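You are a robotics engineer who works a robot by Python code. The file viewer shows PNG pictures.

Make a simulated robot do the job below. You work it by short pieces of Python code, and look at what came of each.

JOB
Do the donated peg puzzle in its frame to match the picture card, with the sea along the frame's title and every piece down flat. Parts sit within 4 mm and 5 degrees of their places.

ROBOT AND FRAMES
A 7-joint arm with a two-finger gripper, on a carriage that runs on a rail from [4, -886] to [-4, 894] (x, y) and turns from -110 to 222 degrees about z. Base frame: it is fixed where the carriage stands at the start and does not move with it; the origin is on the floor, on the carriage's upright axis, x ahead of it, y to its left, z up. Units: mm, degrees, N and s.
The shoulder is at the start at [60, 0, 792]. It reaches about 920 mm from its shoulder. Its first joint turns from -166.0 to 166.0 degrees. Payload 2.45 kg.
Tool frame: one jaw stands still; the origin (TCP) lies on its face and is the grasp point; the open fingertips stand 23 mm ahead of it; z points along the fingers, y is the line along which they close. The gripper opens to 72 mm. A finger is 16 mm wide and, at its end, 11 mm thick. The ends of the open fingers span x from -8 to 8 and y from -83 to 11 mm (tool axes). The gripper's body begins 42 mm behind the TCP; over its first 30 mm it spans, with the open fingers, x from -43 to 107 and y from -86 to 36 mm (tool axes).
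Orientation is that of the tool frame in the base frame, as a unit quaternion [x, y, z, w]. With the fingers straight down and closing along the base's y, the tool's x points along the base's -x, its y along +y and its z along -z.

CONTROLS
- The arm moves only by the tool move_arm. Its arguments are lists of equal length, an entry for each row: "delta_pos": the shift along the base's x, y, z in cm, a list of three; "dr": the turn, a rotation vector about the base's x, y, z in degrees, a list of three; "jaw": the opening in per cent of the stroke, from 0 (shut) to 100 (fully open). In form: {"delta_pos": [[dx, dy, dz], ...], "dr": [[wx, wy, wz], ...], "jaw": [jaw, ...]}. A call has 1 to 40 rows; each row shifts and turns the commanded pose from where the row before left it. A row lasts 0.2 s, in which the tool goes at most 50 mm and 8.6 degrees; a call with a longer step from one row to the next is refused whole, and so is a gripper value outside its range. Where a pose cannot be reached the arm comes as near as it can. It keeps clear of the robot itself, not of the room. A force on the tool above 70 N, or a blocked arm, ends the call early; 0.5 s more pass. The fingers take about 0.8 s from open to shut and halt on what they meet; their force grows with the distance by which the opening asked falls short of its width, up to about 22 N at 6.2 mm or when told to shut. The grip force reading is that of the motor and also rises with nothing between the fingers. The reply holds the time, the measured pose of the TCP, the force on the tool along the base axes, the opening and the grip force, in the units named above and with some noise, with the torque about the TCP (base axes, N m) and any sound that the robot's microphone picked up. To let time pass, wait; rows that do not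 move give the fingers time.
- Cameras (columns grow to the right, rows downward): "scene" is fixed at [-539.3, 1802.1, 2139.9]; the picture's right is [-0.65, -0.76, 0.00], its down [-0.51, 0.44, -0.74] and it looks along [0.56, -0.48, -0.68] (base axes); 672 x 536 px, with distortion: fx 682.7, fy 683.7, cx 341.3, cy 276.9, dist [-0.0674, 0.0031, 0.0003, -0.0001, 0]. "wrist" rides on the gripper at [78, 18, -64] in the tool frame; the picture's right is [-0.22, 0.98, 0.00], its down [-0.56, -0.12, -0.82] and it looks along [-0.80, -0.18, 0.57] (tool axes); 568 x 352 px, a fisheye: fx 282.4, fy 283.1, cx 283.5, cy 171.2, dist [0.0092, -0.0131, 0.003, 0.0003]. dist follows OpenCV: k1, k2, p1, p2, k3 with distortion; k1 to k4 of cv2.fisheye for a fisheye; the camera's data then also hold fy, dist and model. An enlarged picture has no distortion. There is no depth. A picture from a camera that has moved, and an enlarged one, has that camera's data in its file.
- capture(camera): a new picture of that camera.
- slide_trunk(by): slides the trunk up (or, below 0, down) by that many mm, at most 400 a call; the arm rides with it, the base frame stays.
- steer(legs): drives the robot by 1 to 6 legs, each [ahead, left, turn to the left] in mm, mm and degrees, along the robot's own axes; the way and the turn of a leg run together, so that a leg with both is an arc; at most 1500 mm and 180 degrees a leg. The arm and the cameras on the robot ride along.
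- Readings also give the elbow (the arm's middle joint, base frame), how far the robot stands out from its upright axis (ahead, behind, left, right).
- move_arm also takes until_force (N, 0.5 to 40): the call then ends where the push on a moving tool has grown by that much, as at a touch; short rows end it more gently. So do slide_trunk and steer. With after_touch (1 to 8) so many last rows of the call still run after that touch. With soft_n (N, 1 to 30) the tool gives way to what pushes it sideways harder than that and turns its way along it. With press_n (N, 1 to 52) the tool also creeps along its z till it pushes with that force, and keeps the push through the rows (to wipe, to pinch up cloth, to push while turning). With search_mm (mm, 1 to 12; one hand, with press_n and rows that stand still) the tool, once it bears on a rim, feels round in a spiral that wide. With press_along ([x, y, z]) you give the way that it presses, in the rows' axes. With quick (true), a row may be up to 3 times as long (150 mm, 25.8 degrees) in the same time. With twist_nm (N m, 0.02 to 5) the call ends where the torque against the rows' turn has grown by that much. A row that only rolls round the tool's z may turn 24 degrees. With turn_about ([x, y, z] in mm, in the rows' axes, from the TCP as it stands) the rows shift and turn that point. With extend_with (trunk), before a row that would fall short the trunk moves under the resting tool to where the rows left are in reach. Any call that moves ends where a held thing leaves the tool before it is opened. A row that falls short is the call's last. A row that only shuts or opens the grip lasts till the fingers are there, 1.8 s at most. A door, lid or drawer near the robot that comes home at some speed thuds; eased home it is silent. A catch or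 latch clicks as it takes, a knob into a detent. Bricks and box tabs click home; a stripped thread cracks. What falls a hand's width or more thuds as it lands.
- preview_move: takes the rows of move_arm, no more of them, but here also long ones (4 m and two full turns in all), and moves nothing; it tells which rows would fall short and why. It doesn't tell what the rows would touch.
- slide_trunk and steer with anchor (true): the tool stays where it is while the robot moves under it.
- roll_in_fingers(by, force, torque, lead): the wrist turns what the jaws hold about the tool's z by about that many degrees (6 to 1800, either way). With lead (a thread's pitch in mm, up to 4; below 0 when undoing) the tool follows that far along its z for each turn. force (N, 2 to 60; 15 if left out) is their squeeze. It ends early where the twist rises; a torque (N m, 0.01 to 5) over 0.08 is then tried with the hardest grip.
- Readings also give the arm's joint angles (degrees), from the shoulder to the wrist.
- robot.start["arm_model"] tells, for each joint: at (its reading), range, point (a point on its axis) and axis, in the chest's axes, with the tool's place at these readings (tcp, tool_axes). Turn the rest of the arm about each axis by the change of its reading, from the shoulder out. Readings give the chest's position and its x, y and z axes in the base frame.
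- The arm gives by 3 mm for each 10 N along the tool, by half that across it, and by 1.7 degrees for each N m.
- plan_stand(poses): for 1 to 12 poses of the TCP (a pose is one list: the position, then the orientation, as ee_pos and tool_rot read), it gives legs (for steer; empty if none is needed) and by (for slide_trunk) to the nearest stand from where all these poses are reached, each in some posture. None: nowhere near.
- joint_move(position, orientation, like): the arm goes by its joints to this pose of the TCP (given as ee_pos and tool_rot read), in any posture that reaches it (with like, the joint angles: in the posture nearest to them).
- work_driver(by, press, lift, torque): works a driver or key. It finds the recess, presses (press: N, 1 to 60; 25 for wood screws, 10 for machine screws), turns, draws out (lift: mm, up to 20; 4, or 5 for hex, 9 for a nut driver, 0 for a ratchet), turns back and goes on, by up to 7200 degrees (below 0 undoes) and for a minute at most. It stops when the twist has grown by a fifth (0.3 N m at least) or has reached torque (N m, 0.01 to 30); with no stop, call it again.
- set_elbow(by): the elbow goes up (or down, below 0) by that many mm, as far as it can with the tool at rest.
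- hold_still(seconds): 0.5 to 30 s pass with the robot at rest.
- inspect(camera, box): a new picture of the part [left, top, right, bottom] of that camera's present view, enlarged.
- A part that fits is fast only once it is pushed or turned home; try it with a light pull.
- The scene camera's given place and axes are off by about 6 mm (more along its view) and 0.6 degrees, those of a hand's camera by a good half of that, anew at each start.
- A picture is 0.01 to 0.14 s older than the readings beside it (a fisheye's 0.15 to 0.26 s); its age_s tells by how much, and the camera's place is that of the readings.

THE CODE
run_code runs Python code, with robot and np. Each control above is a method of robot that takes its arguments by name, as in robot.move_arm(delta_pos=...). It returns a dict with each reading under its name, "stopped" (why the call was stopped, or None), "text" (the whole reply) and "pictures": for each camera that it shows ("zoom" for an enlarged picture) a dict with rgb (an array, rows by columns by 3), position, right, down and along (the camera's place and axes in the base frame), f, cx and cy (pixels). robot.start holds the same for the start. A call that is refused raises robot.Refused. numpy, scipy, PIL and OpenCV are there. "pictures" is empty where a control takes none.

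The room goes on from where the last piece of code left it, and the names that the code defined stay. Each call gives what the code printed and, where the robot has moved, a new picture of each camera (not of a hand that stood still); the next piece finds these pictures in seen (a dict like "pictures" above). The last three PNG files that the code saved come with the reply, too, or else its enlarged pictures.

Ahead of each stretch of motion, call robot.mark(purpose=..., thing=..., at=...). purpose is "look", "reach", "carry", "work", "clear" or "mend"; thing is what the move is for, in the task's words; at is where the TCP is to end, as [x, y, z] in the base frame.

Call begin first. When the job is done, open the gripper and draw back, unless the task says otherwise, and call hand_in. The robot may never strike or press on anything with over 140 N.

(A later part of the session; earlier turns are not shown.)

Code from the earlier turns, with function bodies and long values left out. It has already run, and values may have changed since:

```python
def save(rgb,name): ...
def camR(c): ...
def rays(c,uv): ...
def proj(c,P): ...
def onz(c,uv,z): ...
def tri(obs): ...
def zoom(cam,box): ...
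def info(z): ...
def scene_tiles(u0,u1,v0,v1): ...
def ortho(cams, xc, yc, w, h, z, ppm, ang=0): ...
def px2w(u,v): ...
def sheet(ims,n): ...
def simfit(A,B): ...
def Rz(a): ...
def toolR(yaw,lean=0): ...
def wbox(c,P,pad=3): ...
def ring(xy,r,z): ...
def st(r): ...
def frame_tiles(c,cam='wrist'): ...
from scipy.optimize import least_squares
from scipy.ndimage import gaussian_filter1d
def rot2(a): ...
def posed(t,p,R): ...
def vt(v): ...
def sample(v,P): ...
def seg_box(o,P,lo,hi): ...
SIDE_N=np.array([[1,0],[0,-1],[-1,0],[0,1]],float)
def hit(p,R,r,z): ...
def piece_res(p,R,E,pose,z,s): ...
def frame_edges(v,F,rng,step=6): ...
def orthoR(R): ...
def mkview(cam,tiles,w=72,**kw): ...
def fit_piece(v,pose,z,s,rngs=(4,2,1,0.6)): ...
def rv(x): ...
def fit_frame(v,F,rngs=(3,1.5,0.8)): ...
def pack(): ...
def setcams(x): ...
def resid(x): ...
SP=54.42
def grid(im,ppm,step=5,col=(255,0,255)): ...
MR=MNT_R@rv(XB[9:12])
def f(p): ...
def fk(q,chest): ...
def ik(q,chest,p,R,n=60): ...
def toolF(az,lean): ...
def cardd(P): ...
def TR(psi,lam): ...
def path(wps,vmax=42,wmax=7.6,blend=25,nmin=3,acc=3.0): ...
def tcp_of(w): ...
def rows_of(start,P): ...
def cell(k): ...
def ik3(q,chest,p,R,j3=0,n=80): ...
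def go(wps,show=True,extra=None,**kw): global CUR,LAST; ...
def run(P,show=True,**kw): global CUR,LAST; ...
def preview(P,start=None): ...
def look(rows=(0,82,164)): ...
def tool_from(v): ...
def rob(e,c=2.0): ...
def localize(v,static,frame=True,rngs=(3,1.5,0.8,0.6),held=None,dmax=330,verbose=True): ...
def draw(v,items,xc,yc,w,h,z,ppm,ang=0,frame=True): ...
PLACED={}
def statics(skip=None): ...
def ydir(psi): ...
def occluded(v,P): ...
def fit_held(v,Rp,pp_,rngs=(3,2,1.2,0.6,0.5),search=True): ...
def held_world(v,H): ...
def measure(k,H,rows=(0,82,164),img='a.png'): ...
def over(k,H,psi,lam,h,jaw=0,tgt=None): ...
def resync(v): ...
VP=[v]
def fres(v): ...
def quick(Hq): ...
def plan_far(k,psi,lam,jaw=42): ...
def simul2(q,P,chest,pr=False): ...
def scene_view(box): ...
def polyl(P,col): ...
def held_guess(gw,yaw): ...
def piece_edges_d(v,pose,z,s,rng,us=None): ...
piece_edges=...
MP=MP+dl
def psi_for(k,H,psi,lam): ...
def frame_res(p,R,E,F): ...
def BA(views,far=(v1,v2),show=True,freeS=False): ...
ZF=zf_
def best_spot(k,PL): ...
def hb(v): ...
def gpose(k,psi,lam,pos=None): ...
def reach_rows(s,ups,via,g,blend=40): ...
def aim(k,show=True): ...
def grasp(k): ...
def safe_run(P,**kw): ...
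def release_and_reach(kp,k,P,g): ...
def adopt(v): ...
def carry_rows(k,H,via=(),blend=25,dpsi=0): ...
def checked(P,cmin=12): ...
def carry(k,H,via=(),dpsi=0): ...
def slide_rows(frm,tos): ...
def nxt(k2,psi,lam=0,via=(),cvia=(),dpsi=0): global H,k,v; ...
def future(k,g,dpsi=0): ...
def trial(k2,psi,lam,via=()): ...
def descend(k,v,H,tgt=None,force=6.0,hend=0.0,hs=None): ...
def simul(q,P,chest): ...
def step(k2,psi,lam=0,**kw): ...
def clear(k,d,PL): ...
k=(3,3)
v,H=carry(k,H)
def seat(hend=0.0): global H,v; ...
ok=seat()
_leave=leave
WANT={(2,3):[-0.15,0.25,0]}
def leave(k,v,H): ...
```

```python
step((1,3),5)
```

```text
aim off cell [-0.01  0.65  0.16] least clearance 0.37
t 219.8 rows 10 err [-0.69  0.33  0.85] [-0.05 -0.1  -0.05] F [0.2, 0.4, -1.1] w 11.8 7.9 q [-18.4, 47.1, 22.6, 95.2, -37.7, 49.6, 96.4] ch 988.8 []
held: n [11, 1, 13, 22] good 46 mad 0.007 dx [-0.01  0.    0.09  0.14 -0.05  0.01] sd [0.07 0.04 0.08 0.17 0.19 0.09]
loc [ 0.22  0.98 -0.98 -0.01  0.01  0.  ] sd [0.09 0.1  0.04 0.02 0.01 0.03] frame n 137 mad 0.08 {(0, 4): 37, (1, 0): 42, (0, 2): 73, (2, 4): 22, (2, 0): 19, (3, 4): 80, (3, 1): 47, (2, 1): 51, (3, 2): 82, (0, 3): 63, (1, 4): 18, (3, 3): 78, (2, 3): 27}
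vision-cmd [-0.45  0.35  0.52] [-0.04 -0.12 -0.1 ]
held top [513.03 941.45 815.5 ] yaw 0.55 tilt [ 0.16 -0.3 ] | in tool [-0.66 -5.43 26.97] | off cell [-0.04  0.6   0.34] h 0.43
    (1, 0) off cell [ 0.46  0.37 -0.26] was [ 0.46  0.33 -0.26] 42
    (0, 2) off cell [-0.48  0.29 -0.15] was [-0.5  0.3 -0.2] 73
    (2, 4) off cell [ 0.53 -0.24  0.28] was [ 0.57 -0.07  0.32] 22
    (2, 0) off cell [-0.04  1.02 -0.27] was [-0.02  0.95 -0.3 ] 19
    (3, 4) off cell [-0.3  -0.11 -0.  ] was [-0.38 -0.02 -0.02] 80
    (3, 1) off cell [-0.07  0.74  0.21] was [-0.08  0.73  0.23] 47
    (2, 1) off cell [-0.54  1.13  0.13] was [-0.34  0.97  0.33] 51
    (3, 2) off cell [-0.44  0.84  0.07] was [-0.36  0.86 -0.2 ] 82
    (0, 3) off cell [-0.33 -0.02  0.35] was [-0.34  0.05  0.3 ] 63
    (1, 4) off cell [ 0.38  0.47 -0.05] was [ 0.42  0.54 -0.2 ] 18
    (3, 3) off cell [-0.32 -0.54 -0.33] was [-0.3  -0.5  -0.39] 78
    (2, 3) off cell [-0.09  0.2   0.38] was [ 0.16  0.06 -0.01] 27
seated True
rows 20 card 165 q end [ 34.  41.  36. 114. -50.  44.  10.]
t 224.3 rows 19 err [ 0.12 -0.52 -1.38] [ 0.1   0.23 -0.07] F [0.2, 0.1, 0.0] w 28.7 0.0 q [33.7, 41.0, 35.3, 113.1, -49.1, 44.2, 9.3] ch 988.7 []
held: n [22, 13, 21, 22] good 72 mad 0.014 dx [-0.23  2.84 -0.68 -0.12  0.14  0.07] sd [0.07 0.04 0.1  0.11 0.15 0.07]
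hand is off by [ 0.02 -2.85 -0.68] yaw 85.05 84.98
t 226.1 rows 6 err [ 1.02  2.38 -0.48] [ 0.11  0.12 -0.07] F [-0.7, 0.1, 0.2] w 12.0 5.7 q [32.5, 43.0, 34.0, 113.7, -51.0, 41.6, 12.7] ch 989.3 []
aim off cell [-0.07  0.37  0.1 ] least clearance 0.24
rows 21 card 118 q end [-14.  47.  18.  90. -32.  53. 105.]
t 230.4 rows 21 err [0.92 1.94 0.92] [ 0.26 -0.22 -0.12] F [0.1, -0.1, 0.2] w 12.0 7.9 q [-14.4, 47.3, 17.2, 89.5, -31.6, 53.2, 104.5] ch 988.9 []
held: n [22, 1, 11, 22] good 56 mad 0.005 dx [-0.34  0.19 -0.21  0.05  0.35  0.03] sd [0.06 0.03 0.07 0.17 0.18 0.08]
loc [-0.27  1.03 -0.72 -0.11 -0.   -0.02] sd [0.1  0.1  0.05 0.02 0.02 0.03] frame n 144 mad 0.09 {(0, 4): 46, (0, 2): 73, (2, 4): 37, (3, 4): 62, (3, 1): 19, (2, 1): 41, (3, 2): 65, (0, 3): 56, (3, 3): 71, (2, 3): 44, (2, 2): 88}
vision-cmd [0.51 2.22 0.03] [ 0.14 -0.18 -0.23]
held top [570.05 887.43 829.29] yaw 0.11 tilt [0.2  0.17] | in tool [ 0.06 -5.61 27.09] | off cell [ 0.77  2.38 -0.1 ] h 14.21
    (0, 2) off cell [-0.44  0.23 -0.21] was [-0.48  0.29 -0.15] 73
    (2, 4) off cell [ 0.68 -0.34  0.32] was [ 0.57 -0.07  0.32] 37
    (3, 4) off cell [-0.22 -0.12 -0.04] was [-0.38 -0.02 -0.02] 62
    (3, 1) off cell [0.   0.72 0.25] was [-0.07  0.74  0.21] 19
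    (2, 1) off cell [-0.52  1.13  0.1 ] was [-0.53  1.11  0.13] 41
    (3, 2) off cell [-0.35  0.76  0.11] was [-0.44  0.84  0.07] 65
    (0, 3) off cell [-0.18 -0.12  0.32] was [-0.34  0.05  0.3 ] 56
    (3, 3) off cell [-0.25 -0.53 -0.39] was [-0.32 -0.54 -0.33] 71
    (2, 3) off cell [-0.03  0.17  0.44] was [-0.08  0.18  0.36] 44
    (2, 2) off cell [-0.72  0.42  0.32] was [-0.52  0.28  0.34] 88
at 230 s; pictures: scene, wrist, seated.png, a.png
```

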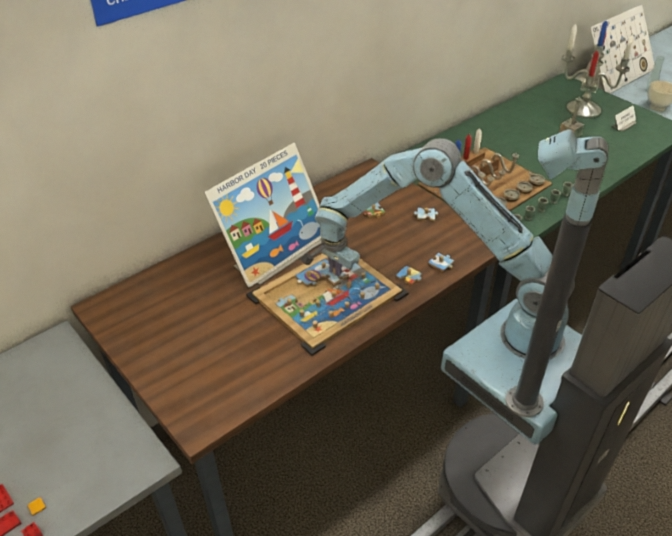

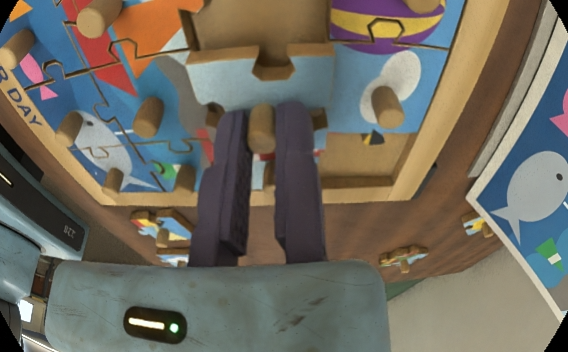

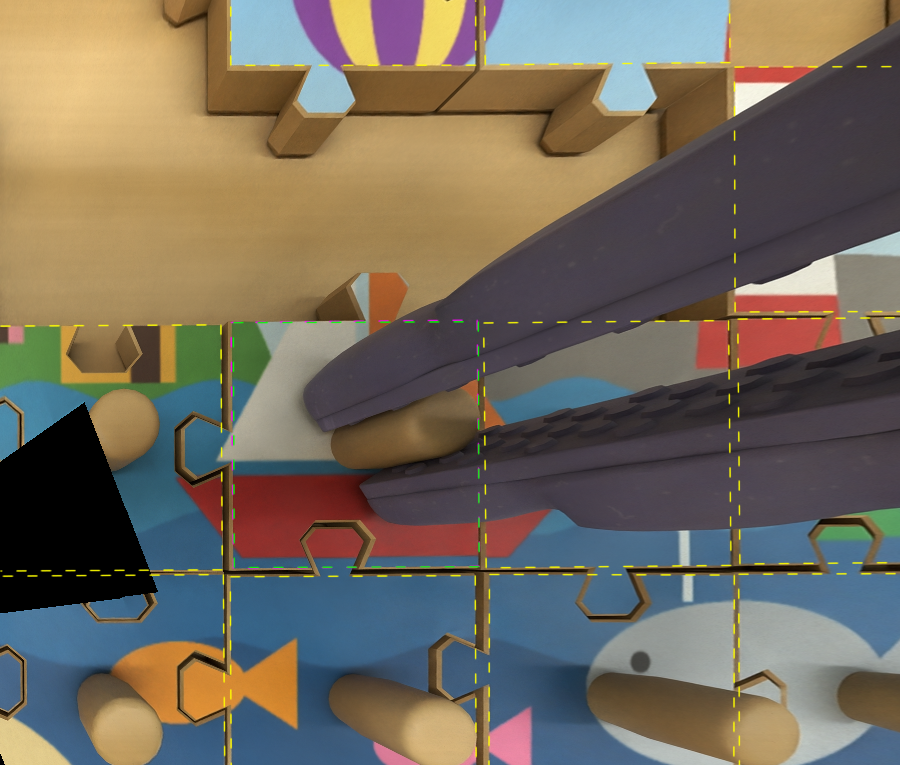

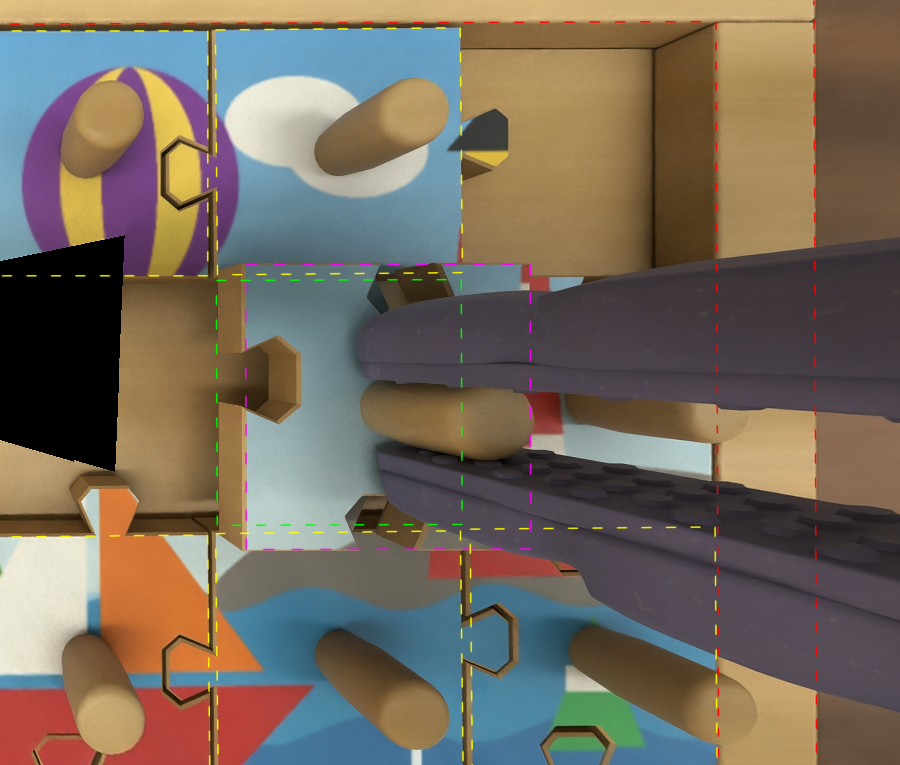

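```python
step((1,2),-65)
```

```text
aim off cell [0.03 0.32 0.01] least clearance 0.24
t 232.7 rows 10 err [-0.19  0.86 -0.17] [ 0.26 -0.22 -0.21] F [0.2, 0.0, 0.0] w 12.0 7.8 q [-13.6, 48.5, 18.1, 90.1, -33.0, 51.5, 106.3] ch 988.6 []
held: n [22, 1, 11, 22] good 56 mad 0.005 dx [-0.04 -0.01  0.03 -0.08 -0.02  0.01] sd [0.06 0.03 0.07 0.17 0.18 0.08]
loc [ 0.49 -0.63 -0.02 -0.14  0.12 -0.09] sd [0.09 0.1  0.04 0.02 0.01 0.03] frame n 133 mad 0.14 {(0, 4): 43, (0, 2): 77, (2, 4): 23, (3, 4): 60, (3, 1): 9, (2, 1): 33, (3, 2): 58, (0, 3): 79, (1, 4): 10, (3, 3): 71, (2, 3): 50, (2, 2): 84}
vision-cmd [-0.36  0.02  0.32] [ 0.14 -0.17 -0.26]
held top [569.39 885.16 815.35] yaw 0.19 tilt [0.11 0.16] | in tool [ 0.02 -5.61 27.12] | off cell [ 0.12  0.11 -0.02] h 0.27
    (0, 2) off cell [-0.42  0.23 -0.2 ] was [-0.44  0.24 -0.21] 77
    (2, 4) off cell [ 0.71 -0.38  0.34] was [ 0.68 -0.32  0.32] 23
    (3, 4) off cell [-0.2  -0.15 -0.03] was [-0.23 -0.11 -0.03] 60
    (3, 1) off cell [-0.01  0.71  0.22] was [-0.02  0.73  0.22] 9
    (2, 1) off cell [-0.52  1.12  0.11] was [-0.52  1.13  0.11] 33
    (3, 2) off cell [-0.36  0.75  0.12] was [-0.36  0.77  0.1 ] 58
    (0, 3) off cell [-0.15 -0.13  0.29] was [-0.18 -0.1   0.32] 79
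    (1, 4) off cell [ 0.44  0.48 -0.22] was [ 0.42  0.54 -0.2 ] 10
    (3, 3) off cell [-0.24 -0.57 -0.37] was [-0.26 -0.53 -0.39] 71
    (2, 3) off cell [-0.05  0.14  0.45] was [-0.04  0.17  0.44] 50
    (2, 2) off cell [-0.72  0.4   0.34] was [-0.7   0.41  0.32] 84
seated True
rows 22 card 116 q end [ 30.  50.  22.  84. -37.  58.  48.]
t 237.6 rows 21 err [ 1.14  1.69 -0.88] [ 0.12  0.19 -0.41] F [-0.7, -0.6, -0.4] w 28.1 0.0 q [29.8, 50.5, 21.7, 83.7, -37.4, 58.6, 48.6] ch 987.6 []
held: n [19, 22, 21, 22] good 81 mad 0.01 dx [-0.1  -0.43 -0.12  0.03 -0.08  0.3 ] sd [0.08 0.04 0.12 0.12 0.12 0.07]
hand is off by [ 0.35  0.28 -0.12] yaw -45.5 -45.8
t 239.6 rows 6 err [ 0.14  0.29 -0.28] [ 0.12  0.19 -0.41] F [-0.1, -0.1, 0.6] w 12.3 8.2 q [29.5, 52.1, 21.0, 84.2, -37.2, 56.0, 49.7] ch 987.6 []
aim off cell [-0.47  0.41 -0.1 ] least clearance 0.47
rows 22 card 111 q end [-13.  53.  31.  84. -47.  61.  55.]
t 244.1 rows 22 err [ 0.8  -0.9   0.42] [ 0.04  0.23 -0.41] F [-0.9, 1.0, -0.2] w 12.3 7.5 q [-13.0, 52.7, 30.4, 82.8, -46.9, 61.9, 55.0] ch 987.3 []
held: n [0, 0, 21, 22] good 42 mad 0.004 dx [ 0.36  0.31  0.09  0.05  0.03 -0.05] sd [1.11 0.23 2.23 0.35 0.53 0.14]
loc [-0.39  0.47 -0.2  -0.02 -0.1   0.01] sd [0.1  0.1  0.05 0.02 0.02 0.03] frame n 159 mad 0.16 {(1, 0): 86, (0, 2): 29, (2, 4): 88, (2, 0): 32, (3, 4): 47, (3, 1): 19, (2, 1): 40, (3, 2): 47, (1, 4): 72, (3, 3): 48, (2, 3): 88, (2, 2): 71, (1, 3): 32}
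vision-cmd [ 0.22 -0.88  0.25] [-0.06  0.2  -0.46]
held top [568.45 940.98 829.25] yaw -0.41 tilt [-0.01  0.23] | in tool [ 0.76 -5.49 27.39] | off cell [-0.63 -0.07 -0.62] h 14.17
    (1, 0) off cell [ 0.56  0.26 -0.21] was [ 0.46  0.36 -0.26] 86
    (0, 2) off cell [-0.71  0.15 -0.23] was [-0.42  0.23 -0.2 ] 29
    (2, 4) off cell [ 0.61 -0.35  0.36] was [ 0.71 -0.37  0.34] 88
    (2, 0) off cell [ 0.08  0.93 -0.26] was [-0.03  1.   -0.29] 32
    (3, 4) off cell [-0.3  -0.14 -0.02] was [-0.2  -0.15 -0.03] 47
    (3, 1) off cell [-0.    0.72  0.22] was [-0.02  0.72  0.22] 19
    (2, 1) off cell [-0.5   1.11  0.11] was [-0.52  1.12  0.11] 40
    (3, 2) off cell [-0.41  0.83  0.08] was [-0.36  0.75  0.11] 47
    (1, 4) off cell [ 0.34  0.4  -0.24] was [ 0.44  0.49 -0.21] 72
    (3, 3) off cell [-0.31 -0.51 -0.37] was [-0.24 -0.57 -0.37] 48
    (2, 3) off cell [-0.11  0.19  0.43] was [-0.05  0.14  0.45] 88
    (2, 2) off cell [-0.71  0.4   0.3 ] was [-0.72  0.4   0.34] 71
    (1, 3) off cell [-0.24  0.15  0.1 ] was [-0.46  0.01 -0.02] 32
at 244 s; pictures: scene, wrist, seated.png, a.png
```

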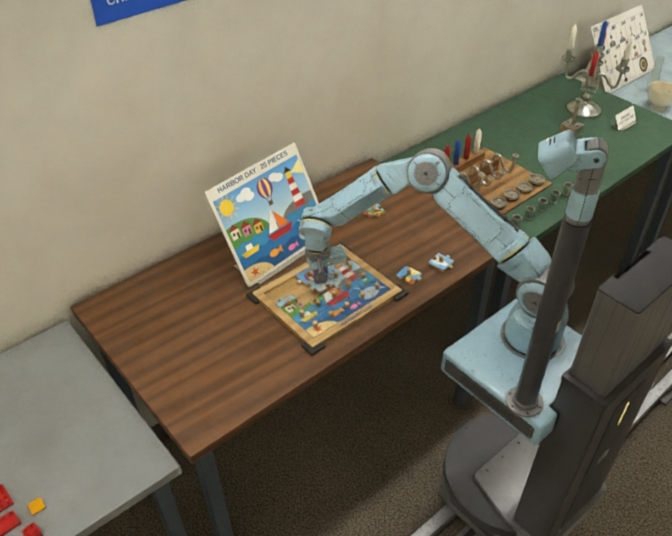

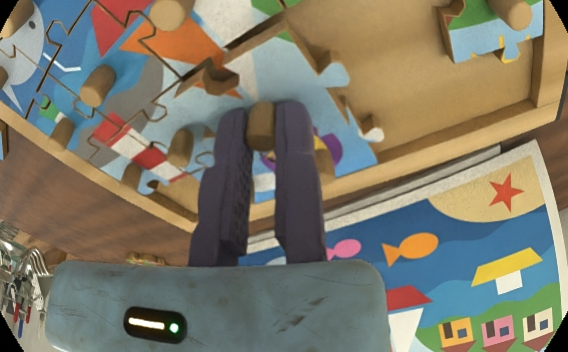

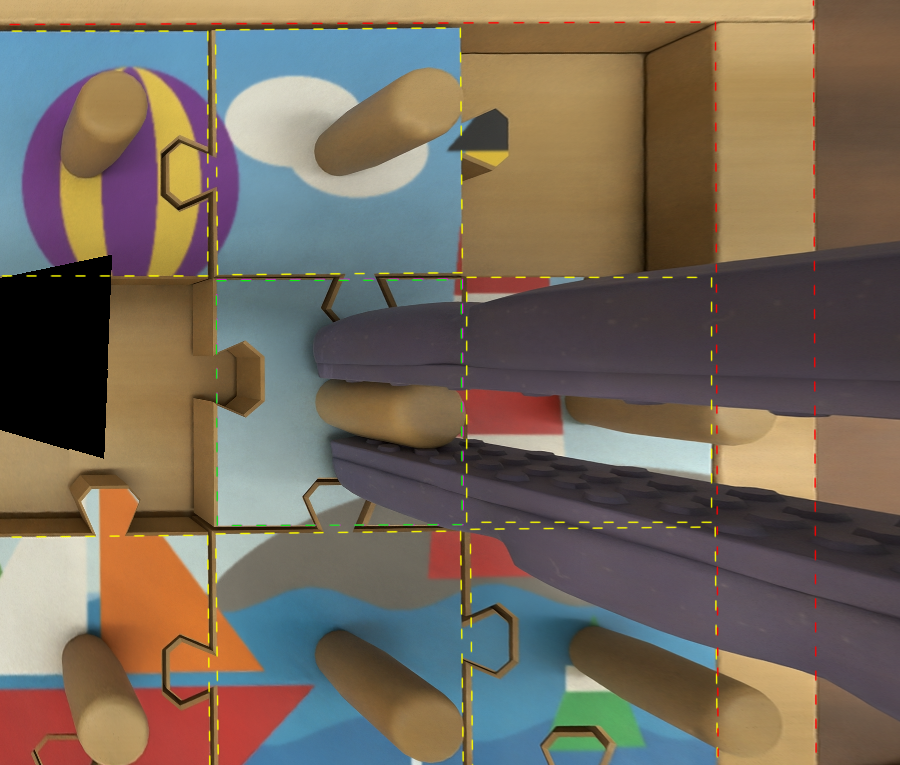

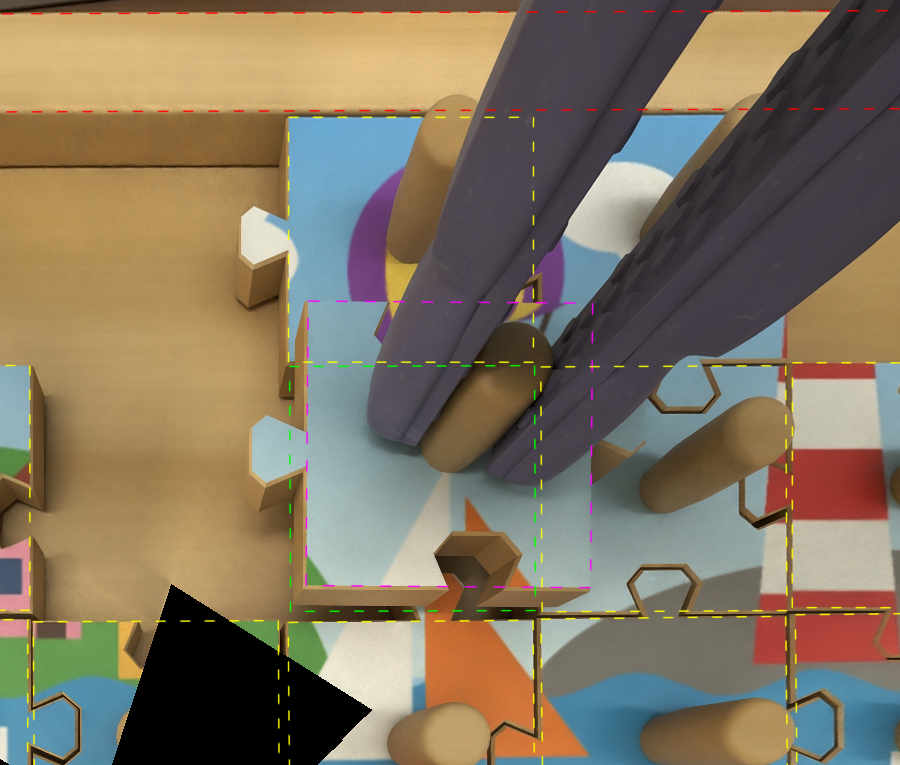

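```python
def piece_view(v,H):
    u=dict(v); u['occ']=[(0,0,0,0)]; u['p']=H[0].T@(MP-H[1]); u['R']=H[0].T@MR; return u
def soft_edges(u,sides,rng=1.6):
    out=[]
    for i in sides:
        n=SIDE_N[i]; t=np.array([-n[1],n[0]])
        for uu in np.r_[-np.arange(14,26,2.0),np.arange(14,26,2.0)]:
            C=n*SP/2+t*uu
            if occluded(u,np.array([[*(C+t*a+n*b),0] for a in (-1,1) for b in (-rng,rng)])).any(): continue
            ts=np.arange(-rng-0.3,rng+0.31,0.05); al=np.linspace(-1,1,11)
            G=C+n*ts[:,None,None]+t*al[None,:,None]; G=np.concatenate([G,np.zeros(G.shape[:2]+(1,))],-1)
            col,ok,ff=sample(u,G.reshape(1,-1,3))
            if not ok[0]: continue
            col=col.reshape(len(ts),len(al),3).mean(1); g=np.linalg.norm(gaussian_filter1d(col,2,axis=0,order=1,mode='nearest'),axis=1)
            j=6+np.argmax(g[6:-6]); out.append((i,uu,round(ts[j],2),round(g[j],1)))
    return out
u=piece_view(v,H); print(soft_edges(u,[0,1]))
save(draw(u,[(np.zeros(3),0,(255,0,255))],0,0,82,82,0,11,frame=False),'a.png')
```

```text
[(0, np.float64(14.0), np.float64(0.1), np.float32(17.1)), (0, np.float64(16.0), np.float64(0.1), np.float32(16.4)), (0, np.float64(18.0), np.float64(0.15), np.float32(14.3)), (0, np.float64(20.0), np.float64(0.15), np.float32(1.8)), (0, np.float64(22.0), np.float64(0.15), np.float32(1.2)), (0, np.float64(24.0), np.float64(0.15), np.float32(1.3)), (1, np.float64(-14.0), np.float64(-0.15), np.float32(2.8)), (1, np.float64(-16.0), np.float64(-0.15), np.float32(1.9)), (1, np.float64(-18.0), np.float64(-0.1), np.float32(1.6)), (1, np.float64(-20.0), np.float64(-0.1), np.float32(1.3)), (1, np.float64(-22.0), np.float64(-0.1), np.float32(1.7)), (1, np.float64(-24.0), np.float64(-0.15), np.float32(1.6))]
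at 244 s; pictures: a.png
```

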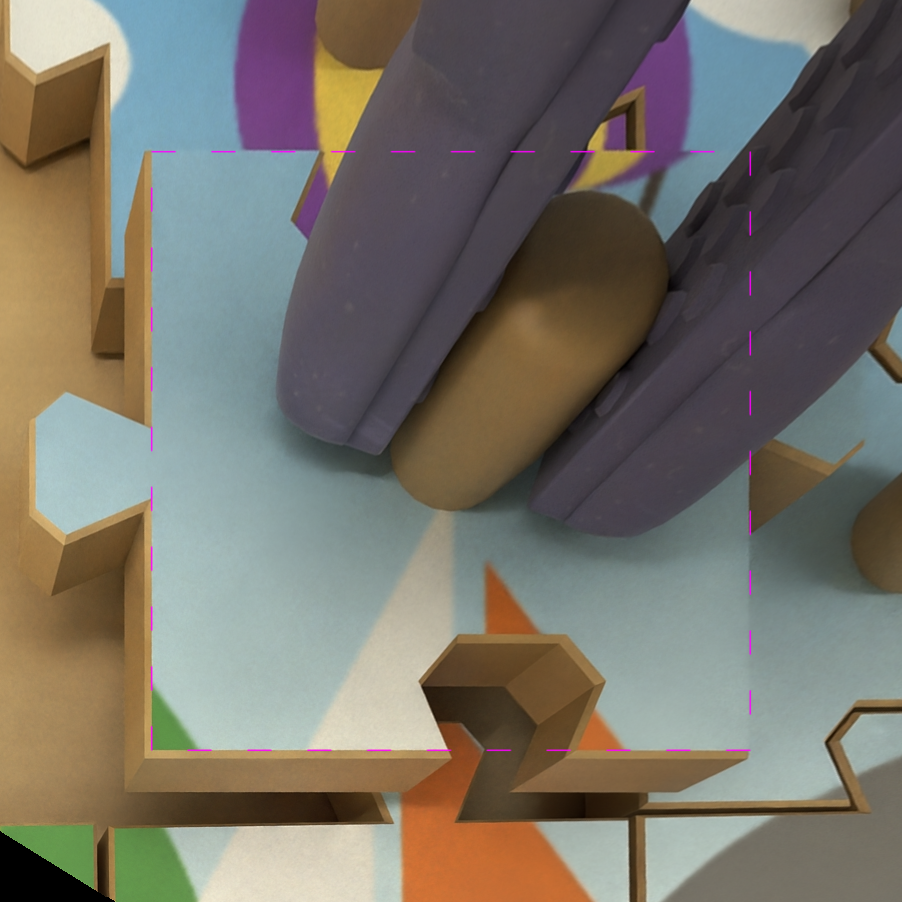

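```python
step((1,1),-18)
```

```text
aim off cell [-0.56  0.41 -0.02] least clearance 0.35
t 246.3 rows 10 err [-0.86 -0.84  0.04] [-0.09  0.13 -0.1 ] F [-0.1, -0.3, 1.4] w 12.3 8.2 q [-13.2, 53.9, 29.9, 83.0, -47.1, 60.3, 55.2] ch 987.3 []
held: n [12, 11, 21, 22] good 65 mad 0.005 dx [-0.06  0.02  0.03  0.06 -0.19  0.07] sd [0.07 0.03 0.08 0.13 0.11 0.06]
loc [ 0.75  0.1  -0.27 -0.04 -0.12 -0.09] sd [0.09 0.09 0.05 0.01 0.02 0.03] frame n 136 mad 0.23 {(1, 0): 58, (0, 2): 53, (2, 4): 88, (2, 0): 24, (3, 4): 37, (3, 1): 16, (2, 1): 52, (3, 2): 40, (0, 3): 8, (1, 4): 69, (3, 3): 44, (2, 3): 88, (2, 2): 84, (1, 3): 43}
vision-cmd [-0.3  -0.44 -0.07] [-0.06  0.15 -0.28]
held top [568.93 941.03 814.99] yaw 0.46 tilt [ 0.05 -0.  ] | in tool [ 0.7  -5.47 27.41] | off cell [-0.14 -0.02  0.25] h -0.09
    (1, 0) off cell [ 0.56  0.31 -0.24] was [ 0.55  0.27 -0.21] 58
    (0, 2) off cell [-0.57  0.17 -0.25] was [-0.69  0.16 -0.23] 53
    (2, 4) off cell [ 0.57 -0.35  0.36] was [ 0.62 -0.35  0.36] 88
    (2, 0) off cell [ 0.05  0.97 -0.27] was [ 0.06  0.94 -0.26] 24
    (3, 4) off cell [-0.35 -0.09 -0.05] was [-0.29 -0.14 -0.02] 37
    (3, 1) off cell [-0.04  0.73  0.2 ] was [-0.01  0.72  0.22] 16
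    (2, 1) off cell [-0.53  1.13  0.1 ] was [-0.5   1.11  0.11] 52
    (3, 2) off cell [-0.45  0.84  0.07] was [-0.4   0.82  0.08] 40
    (0, 3) off cell [-0.28 -0.17  0.18] was [-0.15 -0.13  0.29] 8
    (1, 4) off cell [ 0.3   0.38 -0.24] was [ 0.35  0.41 -0.24] 69
    (3, 3) off cell [-0.36 -0.53 -0.36] was [-0.3  -0.52 -0.37] 44
    (2, 3) off cell [-0.14  0.19  0.42] was [-0.1   0.19  0.43] 88
    (2, 2) off cell [-0.74  0.4   0.31] was [-0.71  0.4   0.3 ] 84
    (1, 3) off cell [-0.28  0.13  0.15] was [-0.25  0.14  0.09] 43
seated True
rows 21 card 56 q end [ 15.  66.  28.  51. -50.  81.   3.]
t 251.0 rows 20 err [ 0.31  1.36 -0.78] [ 0.02  0.11 -0.42] F [-0.8, -0.2, -0.9] w 28.0 0.0 q [15.1, 66.0, 28.3, 50.6, -51.0, 81.6, 3.1] ch 989.0 []
held: n [18, 22, 17, 15] good 71 mad 0.011 dx [-0.12  1.05  0.23  0.04 -0.06  0.31] sd [0.08 0.05 0.12 0.14 0.11 0.09]
hand is off by [-0.44 -0.96  0.23] yaw -16.31 -16.62
t 252.8 rows 6 err [ 2.01  1.26 -0.48] [ 0.    0.   -0.42] F [-0.2, -0.2, -0.5] w 11.9 4.2 q [14.9, 67.6, 28.0, 50.7, -50.7, 79.5, 4.1] ch 989.0 []
aim off cell [-0.08  0.32 -0.88] least clearance 0.14
rows 21 card 48 q end [-18.  57.  33.  75. -51.  67.  40.]
t 257.1 rows 21 err [ 1.37  3.15 -0.28] [-0.23  0.12 -0.38] F [0.1, -0.5, 0.2] w 11.9 7.5 q [-18.2, 57.2, 32.7, 74.0, -51.0, 68.3, 40.0] ch 989.6 []
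held: n [5, 0, 17, 15] good 36 mad 0.005 dx [ 0.16  0.33 -0.84  0.04 -0.07  0.34] sd [0.59 0.04 0.77 0.23 0.56 0.11]
loc [ 0.66 -1.37 -1.49 -0.09 -0.01 -0.02] sd [0.1  0.09 0.06 0.02 0.02 0.03] frame n 156 mad 0.12 {(1, 0): 56, (0, 2): 31, (2, 4): 71, (2, 0): 45, (3, 4): 12, (3, 1): 24, (2, 1): 48, (3, 2): 44, (0, 3): 57, (1, 4): 70, (3, 3): 34, (2, 3): 87, (2, 2): 86, (1, 3): 65, (1, 2): 40}
vision-cmd [ 0.9   1.35 -1.33] [-0.13  0.17 -0.43]
held top [569.43 999.   828.6 ] yaw -0.77 tilt [-0.1  0.1] | in tool [ 0.56 -5.47 26.46] | off cell [ 0.56  1.95 -0.97] h 13.53
    (1, 0) off cell [ 0.57  0.16 -0.23] was [ 0.56  0.31 -0.24] 56
    (0, 2) off cell [-0.49  0.08 -0.3 ] was [-0.58  0.17 -0.25] 31
    (2, 4) off cell [ 0.63 -0.4   0.43] was [ 0.57 -0.35  0.36] 71
    (2, 0) off cell [-0.01  0.83 -0.31] was [ 0.05  0.96 -0.27] 45
    (3, 4) off cell [-0.3  -0.08 -0.05] was [-0.34 -0.1  -0.04] 12
    (3, 1) off cell [-0.01  0.57  0.17] was [-0.03  0.73  0.22] 24
    (2, 1) off cell [-0.51  0.93  0.1 ] was [-0.52  1.13  0.1 ] 48
    (3, 2) off cell [-0.41  0.74  0.08] was [-0.45  0.84  0.07] 44
    (0, 3) off cell [-0.26 -0.22  0.29] was [-0.23 -0.16  0.26] 57
    (1, 4) off cell [ 0.39  0.36 -0.2 ] was [ 0.31  0.38 -0.24] 70
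    (3, 3) off cell [-0.3  -0.53 -0.37] was [-0.35 -0.53 -0.36] 34
    (2, 3) off cell [-0.1   0.11  0.42] was [-0.13  0.19  0.42] 87
    (2, 2) off cell [-0.74  0.19  0.22] was [-0.74  0.4   0.31] 86
    (1, 3) off cell [-0.27  0.05  0.2 ] was [-0.28  0.13  0.14] 65
    (1, 2) off cell [-0.56 -0.51 -0.  ] was [-0.33 -0.57  0.25] 40
at 257 s; pictures: scene, wrist, seated.png, a.png
```

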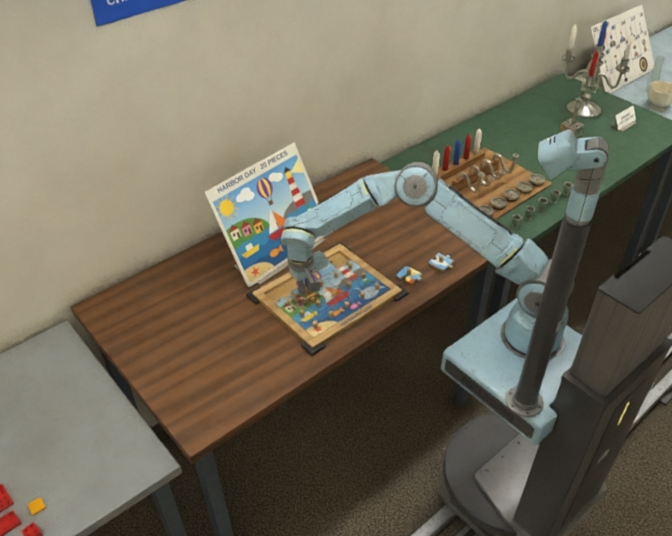

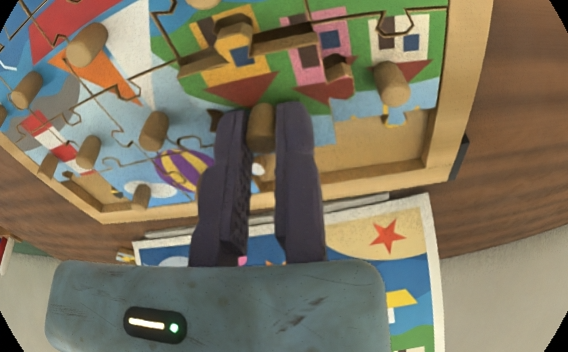

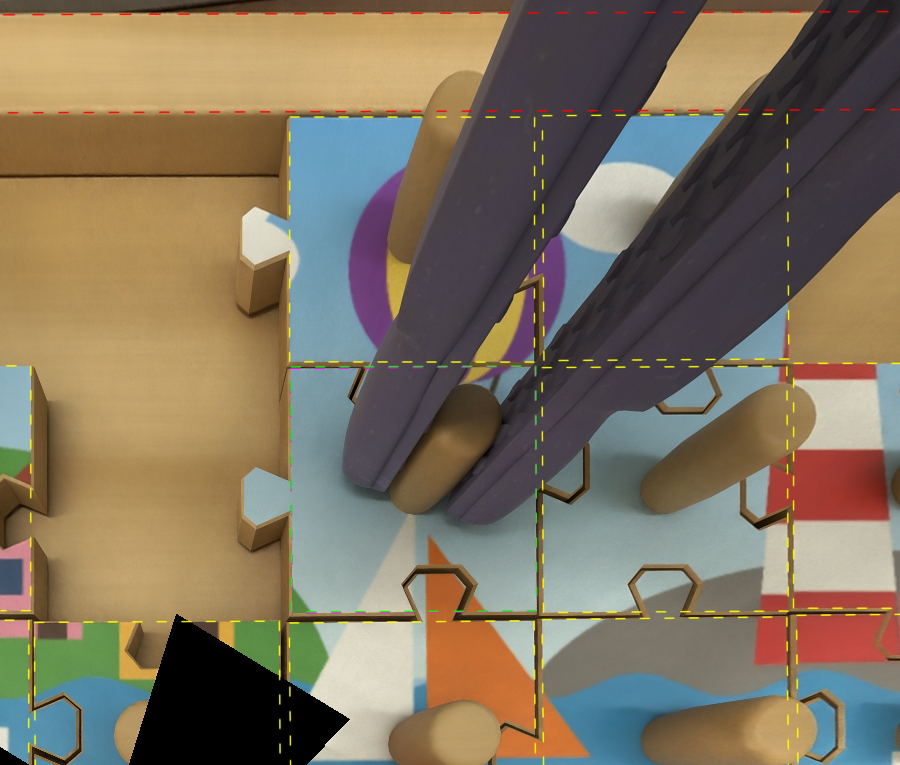

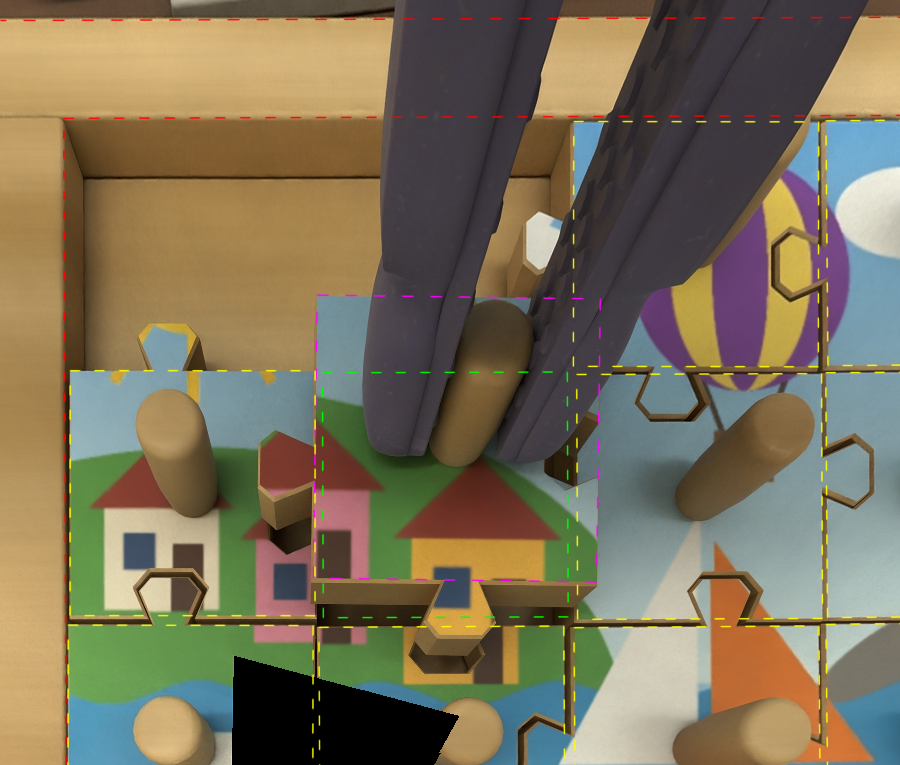

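```python
def refine_held(v,H):
    u=piece_view(v,H); E=piece_edges(u,np.zeros(3),0,SP,0.5)
    cnt=[int(((E[:,3]==n[0])&(E[:,4]==n[1])).sum()) for n in SIDE_N]
    S=[s for s in soft_edges(u,[i for i in range(4) if cnt[i]<4],rng=1.0) if s[3]>1.0]; print([tuple(float(a) for a in s) for s in S])
    ex=[]
    for i,uu,t,g in S:
        n=SIDE_N[i]; X=np.array([*(n*(SP/2+t)+np.array([-n[1],n[0]])*uu),0]); d=X-u['p']; d/=np.linalg.norm(d); ex.append([*(d@u['R']),*n,0.08])
    if ex: E=np.r_[E,np.array(ex)]
    def pose(x): return H[0]@rv(x[3:]),H[1]+x[:3]
    def cam(x):
        R,p=pose(x); return R.T@(MP-p),R.T@MR
    sol=least_squares(lambda x: np.r_[0.5*rob(piece_res(*cam(x),E,np.zeros(3),0,SP)/E[:,5]),x[:3]/2.5,x[3:5]/0.5,x[5]/6],np.zeros(6))
    print('refined by',sol.x,'sd',np.sqrt(np.diag(np.linalg.inv(sol.jac.T@sol.jac)))); return pose(sol.x)
H=refine_held(v,H); c,a,t,R=held_world(v,H); print(np.r_[c[:2],a]-cell(k),c[2]-ZF,t)
u=piece_view(v,H); save(draw(u,[(np.zeros(3),0,(255,0,255))],0,0,82,82,0,9,frame=False),'a.png')
adopt(v); best_spot(k,PLACED)
```

```text
[(1.0, -14.0, -0.05, 14.100000381469727), (1.0, -16.0, 0.0, 11.800000190734863), (1.0, -18.0, -0.05, 9.300000190734863), (1.0, -20.0, 0.05, 8.699999809265137), (1.0, -22.0, 0.05, 12.399999618530273), (1.0, -24.0, 0.05, 15.300000190734863)]
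refined by [ 0.01 -0.   -0.01  0.01  0.02  0.01] sd [0.09 0.03 0.1  0.22 0.16 0.1 ]
[ 0.54  1.95 -0.97] 13.540982672675682 [-0.08  0.12]
aim off cell [-0.13  0.17 -0.88] least clearance 0.19
at 257 s; pictures: a.png
```

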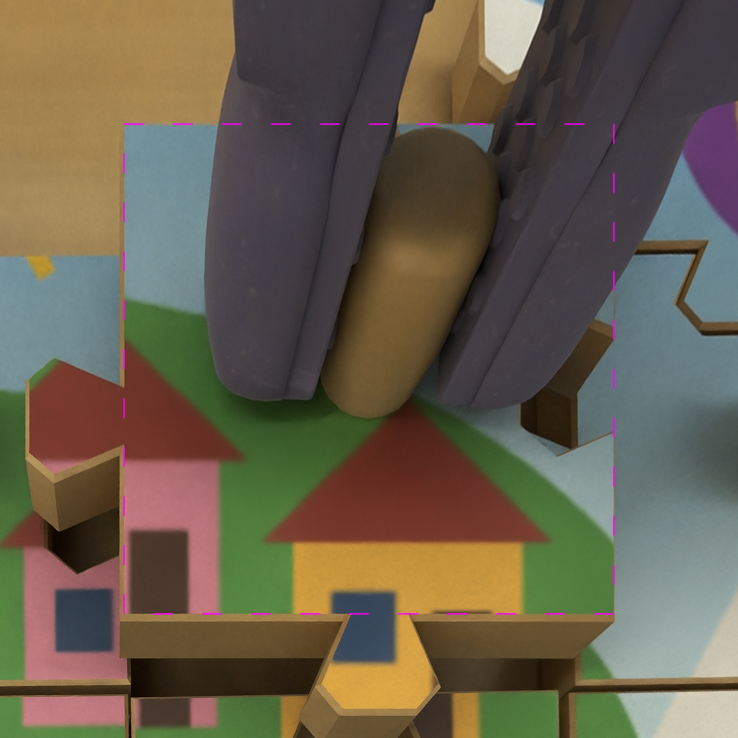

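```python
step((0,4),8)
```

```text
aim off cell [-0.13  0.16 -0.88] least clearance 0.2
t 259.3 rows 10 err [0.17 0.71 2.58] [-0.11  0.23 -0.43] F [0.3, -0.6, 0.1] w 11.9 7.3 q [-18.1, 58.1, 32.5, 74.6, -51.1, 66.7, 39.8] ch 989.6 []
held: n [5, 11, 17, 13] good 45 mad 0.007 dx [ 0.02  0.01 -0.04 -0.02 -0.01  0.  ] sd [0.07 0.04 0.08 0.25 0.15 0.13]
loc [-0.37 -0.55 -1.4  -0.03 -0.1  -0.06] sd [0.09 0.08 0.04 0.01 0.02 0.03] frame n 144 mad 0.13 {(1, 0): 80, (0, 2): 24, (2, 4): 49, (2, 0): 52, (3, 1): 22, (2, 1): 56, (3, 2): 44, (0, 3): 52, (1, 4): 58, (3, 3): 32, (2, 3): 85, (2, 2): 86, (1, 3): 62, (1, 2): 43}
vision-cmd [-0.14 -0.68  1.08] [-0.13  0.22 -0.39]
held top [568.63 996.8  816.2 ] yaw 0.24 tilt [-0.1   0.16] | in tool [ 0.59 -5.47 26.41] | off cell [-0.24 -0.25  0.04] h 1.13
    (1, 0) off cell [ 0.52  0.12 -0.33] was [ 0.57  0.16 -0.23] 80
    (0, 2) off cell [-0.53  0.05 -0.32] was [-0.49  0.08 -0.3 ] 24
    (2, 4) off cell [ 0.6 -0.4  0.4] was [ 0.57 -0.35  0.36] 49
    (2, 0) off cell [ 0.02  0.83 -0.31] was [-0.01  0.83 -0.31] 52
    (3, 1) off cell [-0.01  0.52  0.14] was [-0.01  0.58  0.17] 22
    (2, 1) off cell [-0.41  0.69 -0.21] was [-0.51  0.93  0.1 ] 56
    (3, 2) off cell [-0.42  0.67  0.08] was [-0.41  0.75  0.07] 44
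    (0, 3) off cell [-0.3  -0.23  0.29] was [-0.23 -0.16  0.26] 52
    (1, 4) off cell [ 0.38  0.26 -0.39] was [ 0.31  0.38 -0.24] 58
    (3, 3) off cell [-0.31 -0.59 -0.38] was [-0.3  -0.53 -0.37] 32
    (2, 3) off cell [-0.09  0.04  0.4 ] was [-0.1   0.11  0.42] 85
    (2, 2) off cell [-0.72  0.14  0.18] was [-0.74  0.19  0.22] 86
    (1, 3) off cell [-0.29 -0.01  0.15] was [-0.27  0.05  0.2 ] 62
    (1, 2) off cell [-0.54 -0.61 -0.  ] was [-0.56 -0.51  0.  ] 43
seated False
at 259 s; pictures: scene, wrist, a.png
```

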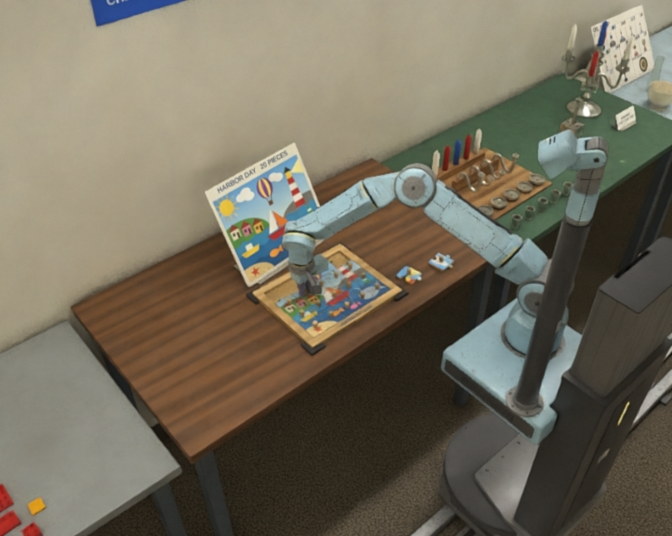

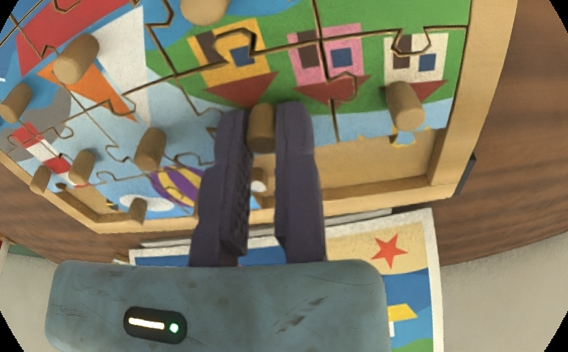

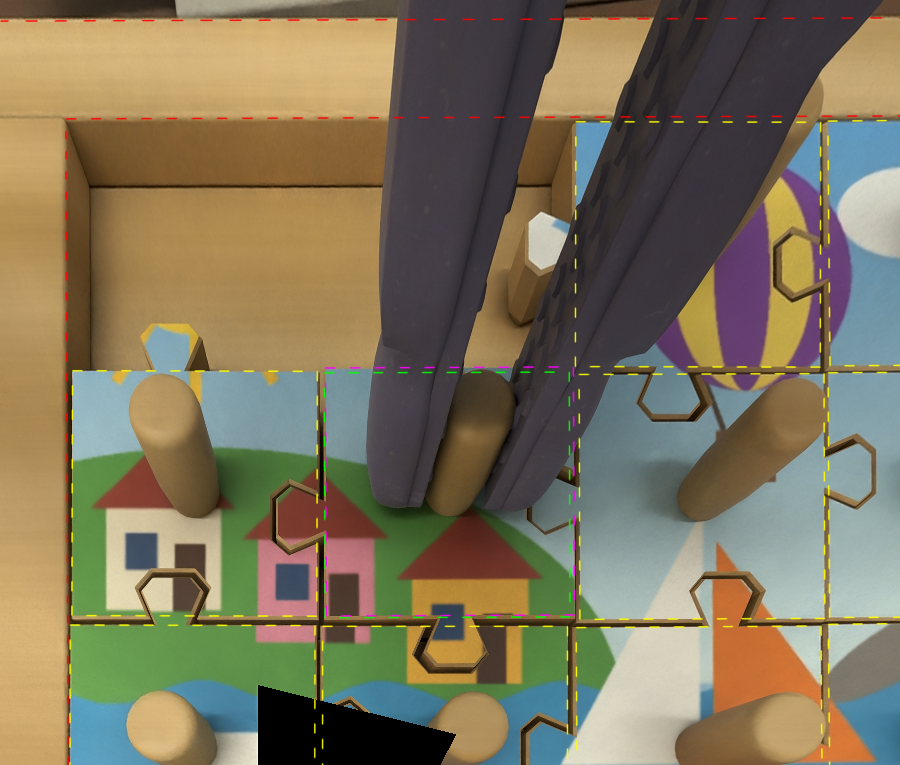

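```python
nxt((0,4),8)
```

```text
trim [ 0.21  0.7  -0.03]
rows 19 card 102 q end [ 16.  35.  35. 128. -50.  34.  34.]
t 264.4 rows 18 err [ 0.93  1.39 -1.08] [ 0.01 -0.11  0.02] F [-0.7, 0.7, 0.6] w 28.8 0.0 q [16.2, 34.8, 35.4, 127.1, -50.3, 34.7, 34.6] ch 989.4 []
held: n [17, 22, 22, 22] good 83 mad 0.017 dx [-0.4  -0.18 -0.81 -0.01  0.1   0.06] sd [0.08 0.04 0.11 0.13 0.1  0.07]
hand is off by [-0.42  0.12 -0.81] yaw 10.68 10.62
t 266.5 rows 6 err [1.23 1.19 0.52] [ 0.01 -0.11  0.02] F [-0.1, 0.2, 2.5] w 12.2 8.6 q [13.9, 36.8, 32.3, 127.3, -52.2, 31.7, 37.6] ch 989.4 []
aim off cell [ 0.2  -0.08 -0.02] least clearance 0.38
rows 16 card 70 q end [  0.  54.  33.  83. -50.  63.  27.]
t 269.8 rows 16 err [2.08 0.86 0.32] [-0.23  0.12 -0.25] F [-0.7, -0.2, -0.4] w 12.2 8.5 q [0.3, 54.0, 33.5, 81.7, -50.7, 63.8, 27.4] ch 989.4 []
held: n [6, 11, 22, 22] good 61 mad 0.007 dx [0.29 0.3  1.07 0.04 0.2  0.1 ] sd [0.07 0.02 0.07 0.17 0.12 0.07]
loc [-1.07 -1.18 -0.21  0.03  0.03  0.04] sd [0.13 0.14 0.08 0.04 0.04 0.05] frame n 108 mad 0.1 {(0, 2): 77, (2, 4): 21, (0, 3): 68, (1, 4): 53, (1, 3): 46, (1, 2): 50, (1, 1): 22}
vision-cmd [ 0.18 -1.19  0.47] [-0.17 -0.01 -0.26]
held top [625.55 828.21 828.5 ] yaw 0.03 tilt [-0.14  0.19] | in tool [ 0.69 -5.5  28.37] | off cell [ 0.08 -1.04 -0.17] h 13.42
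    (0, 2) off cell [-0.48  0.19 -0.2 ] was [-0.52  0.05 -0.32] 77
    (2, 4) off cell [ 0.59 -0.46  0.29] was [ 0.57 -0.35  0.36] 21
    (0, 3) off cell [-0.2  -0.16  0.28] was [-0.23 -0.16  0.26] 68
    (1, 4) off cell [ 0.43  0.28 -0.12] was [ 0.31  0.38 -0.24] 53
    (1, 3) off cell [-0.25  0.08  0.18] was [-0.29 -0.    0.15] 46
    (1, 2) off cell [-0.54 -0.52 -0.  ] was [-0.54 -0.61 -0.  ] 50
    (1, 1) off cell [-0.78 -0.03 -0.39] was [-0.04 -0.12  0.01] 22
at 270 s; pictures: scene, wrist, a.png
```

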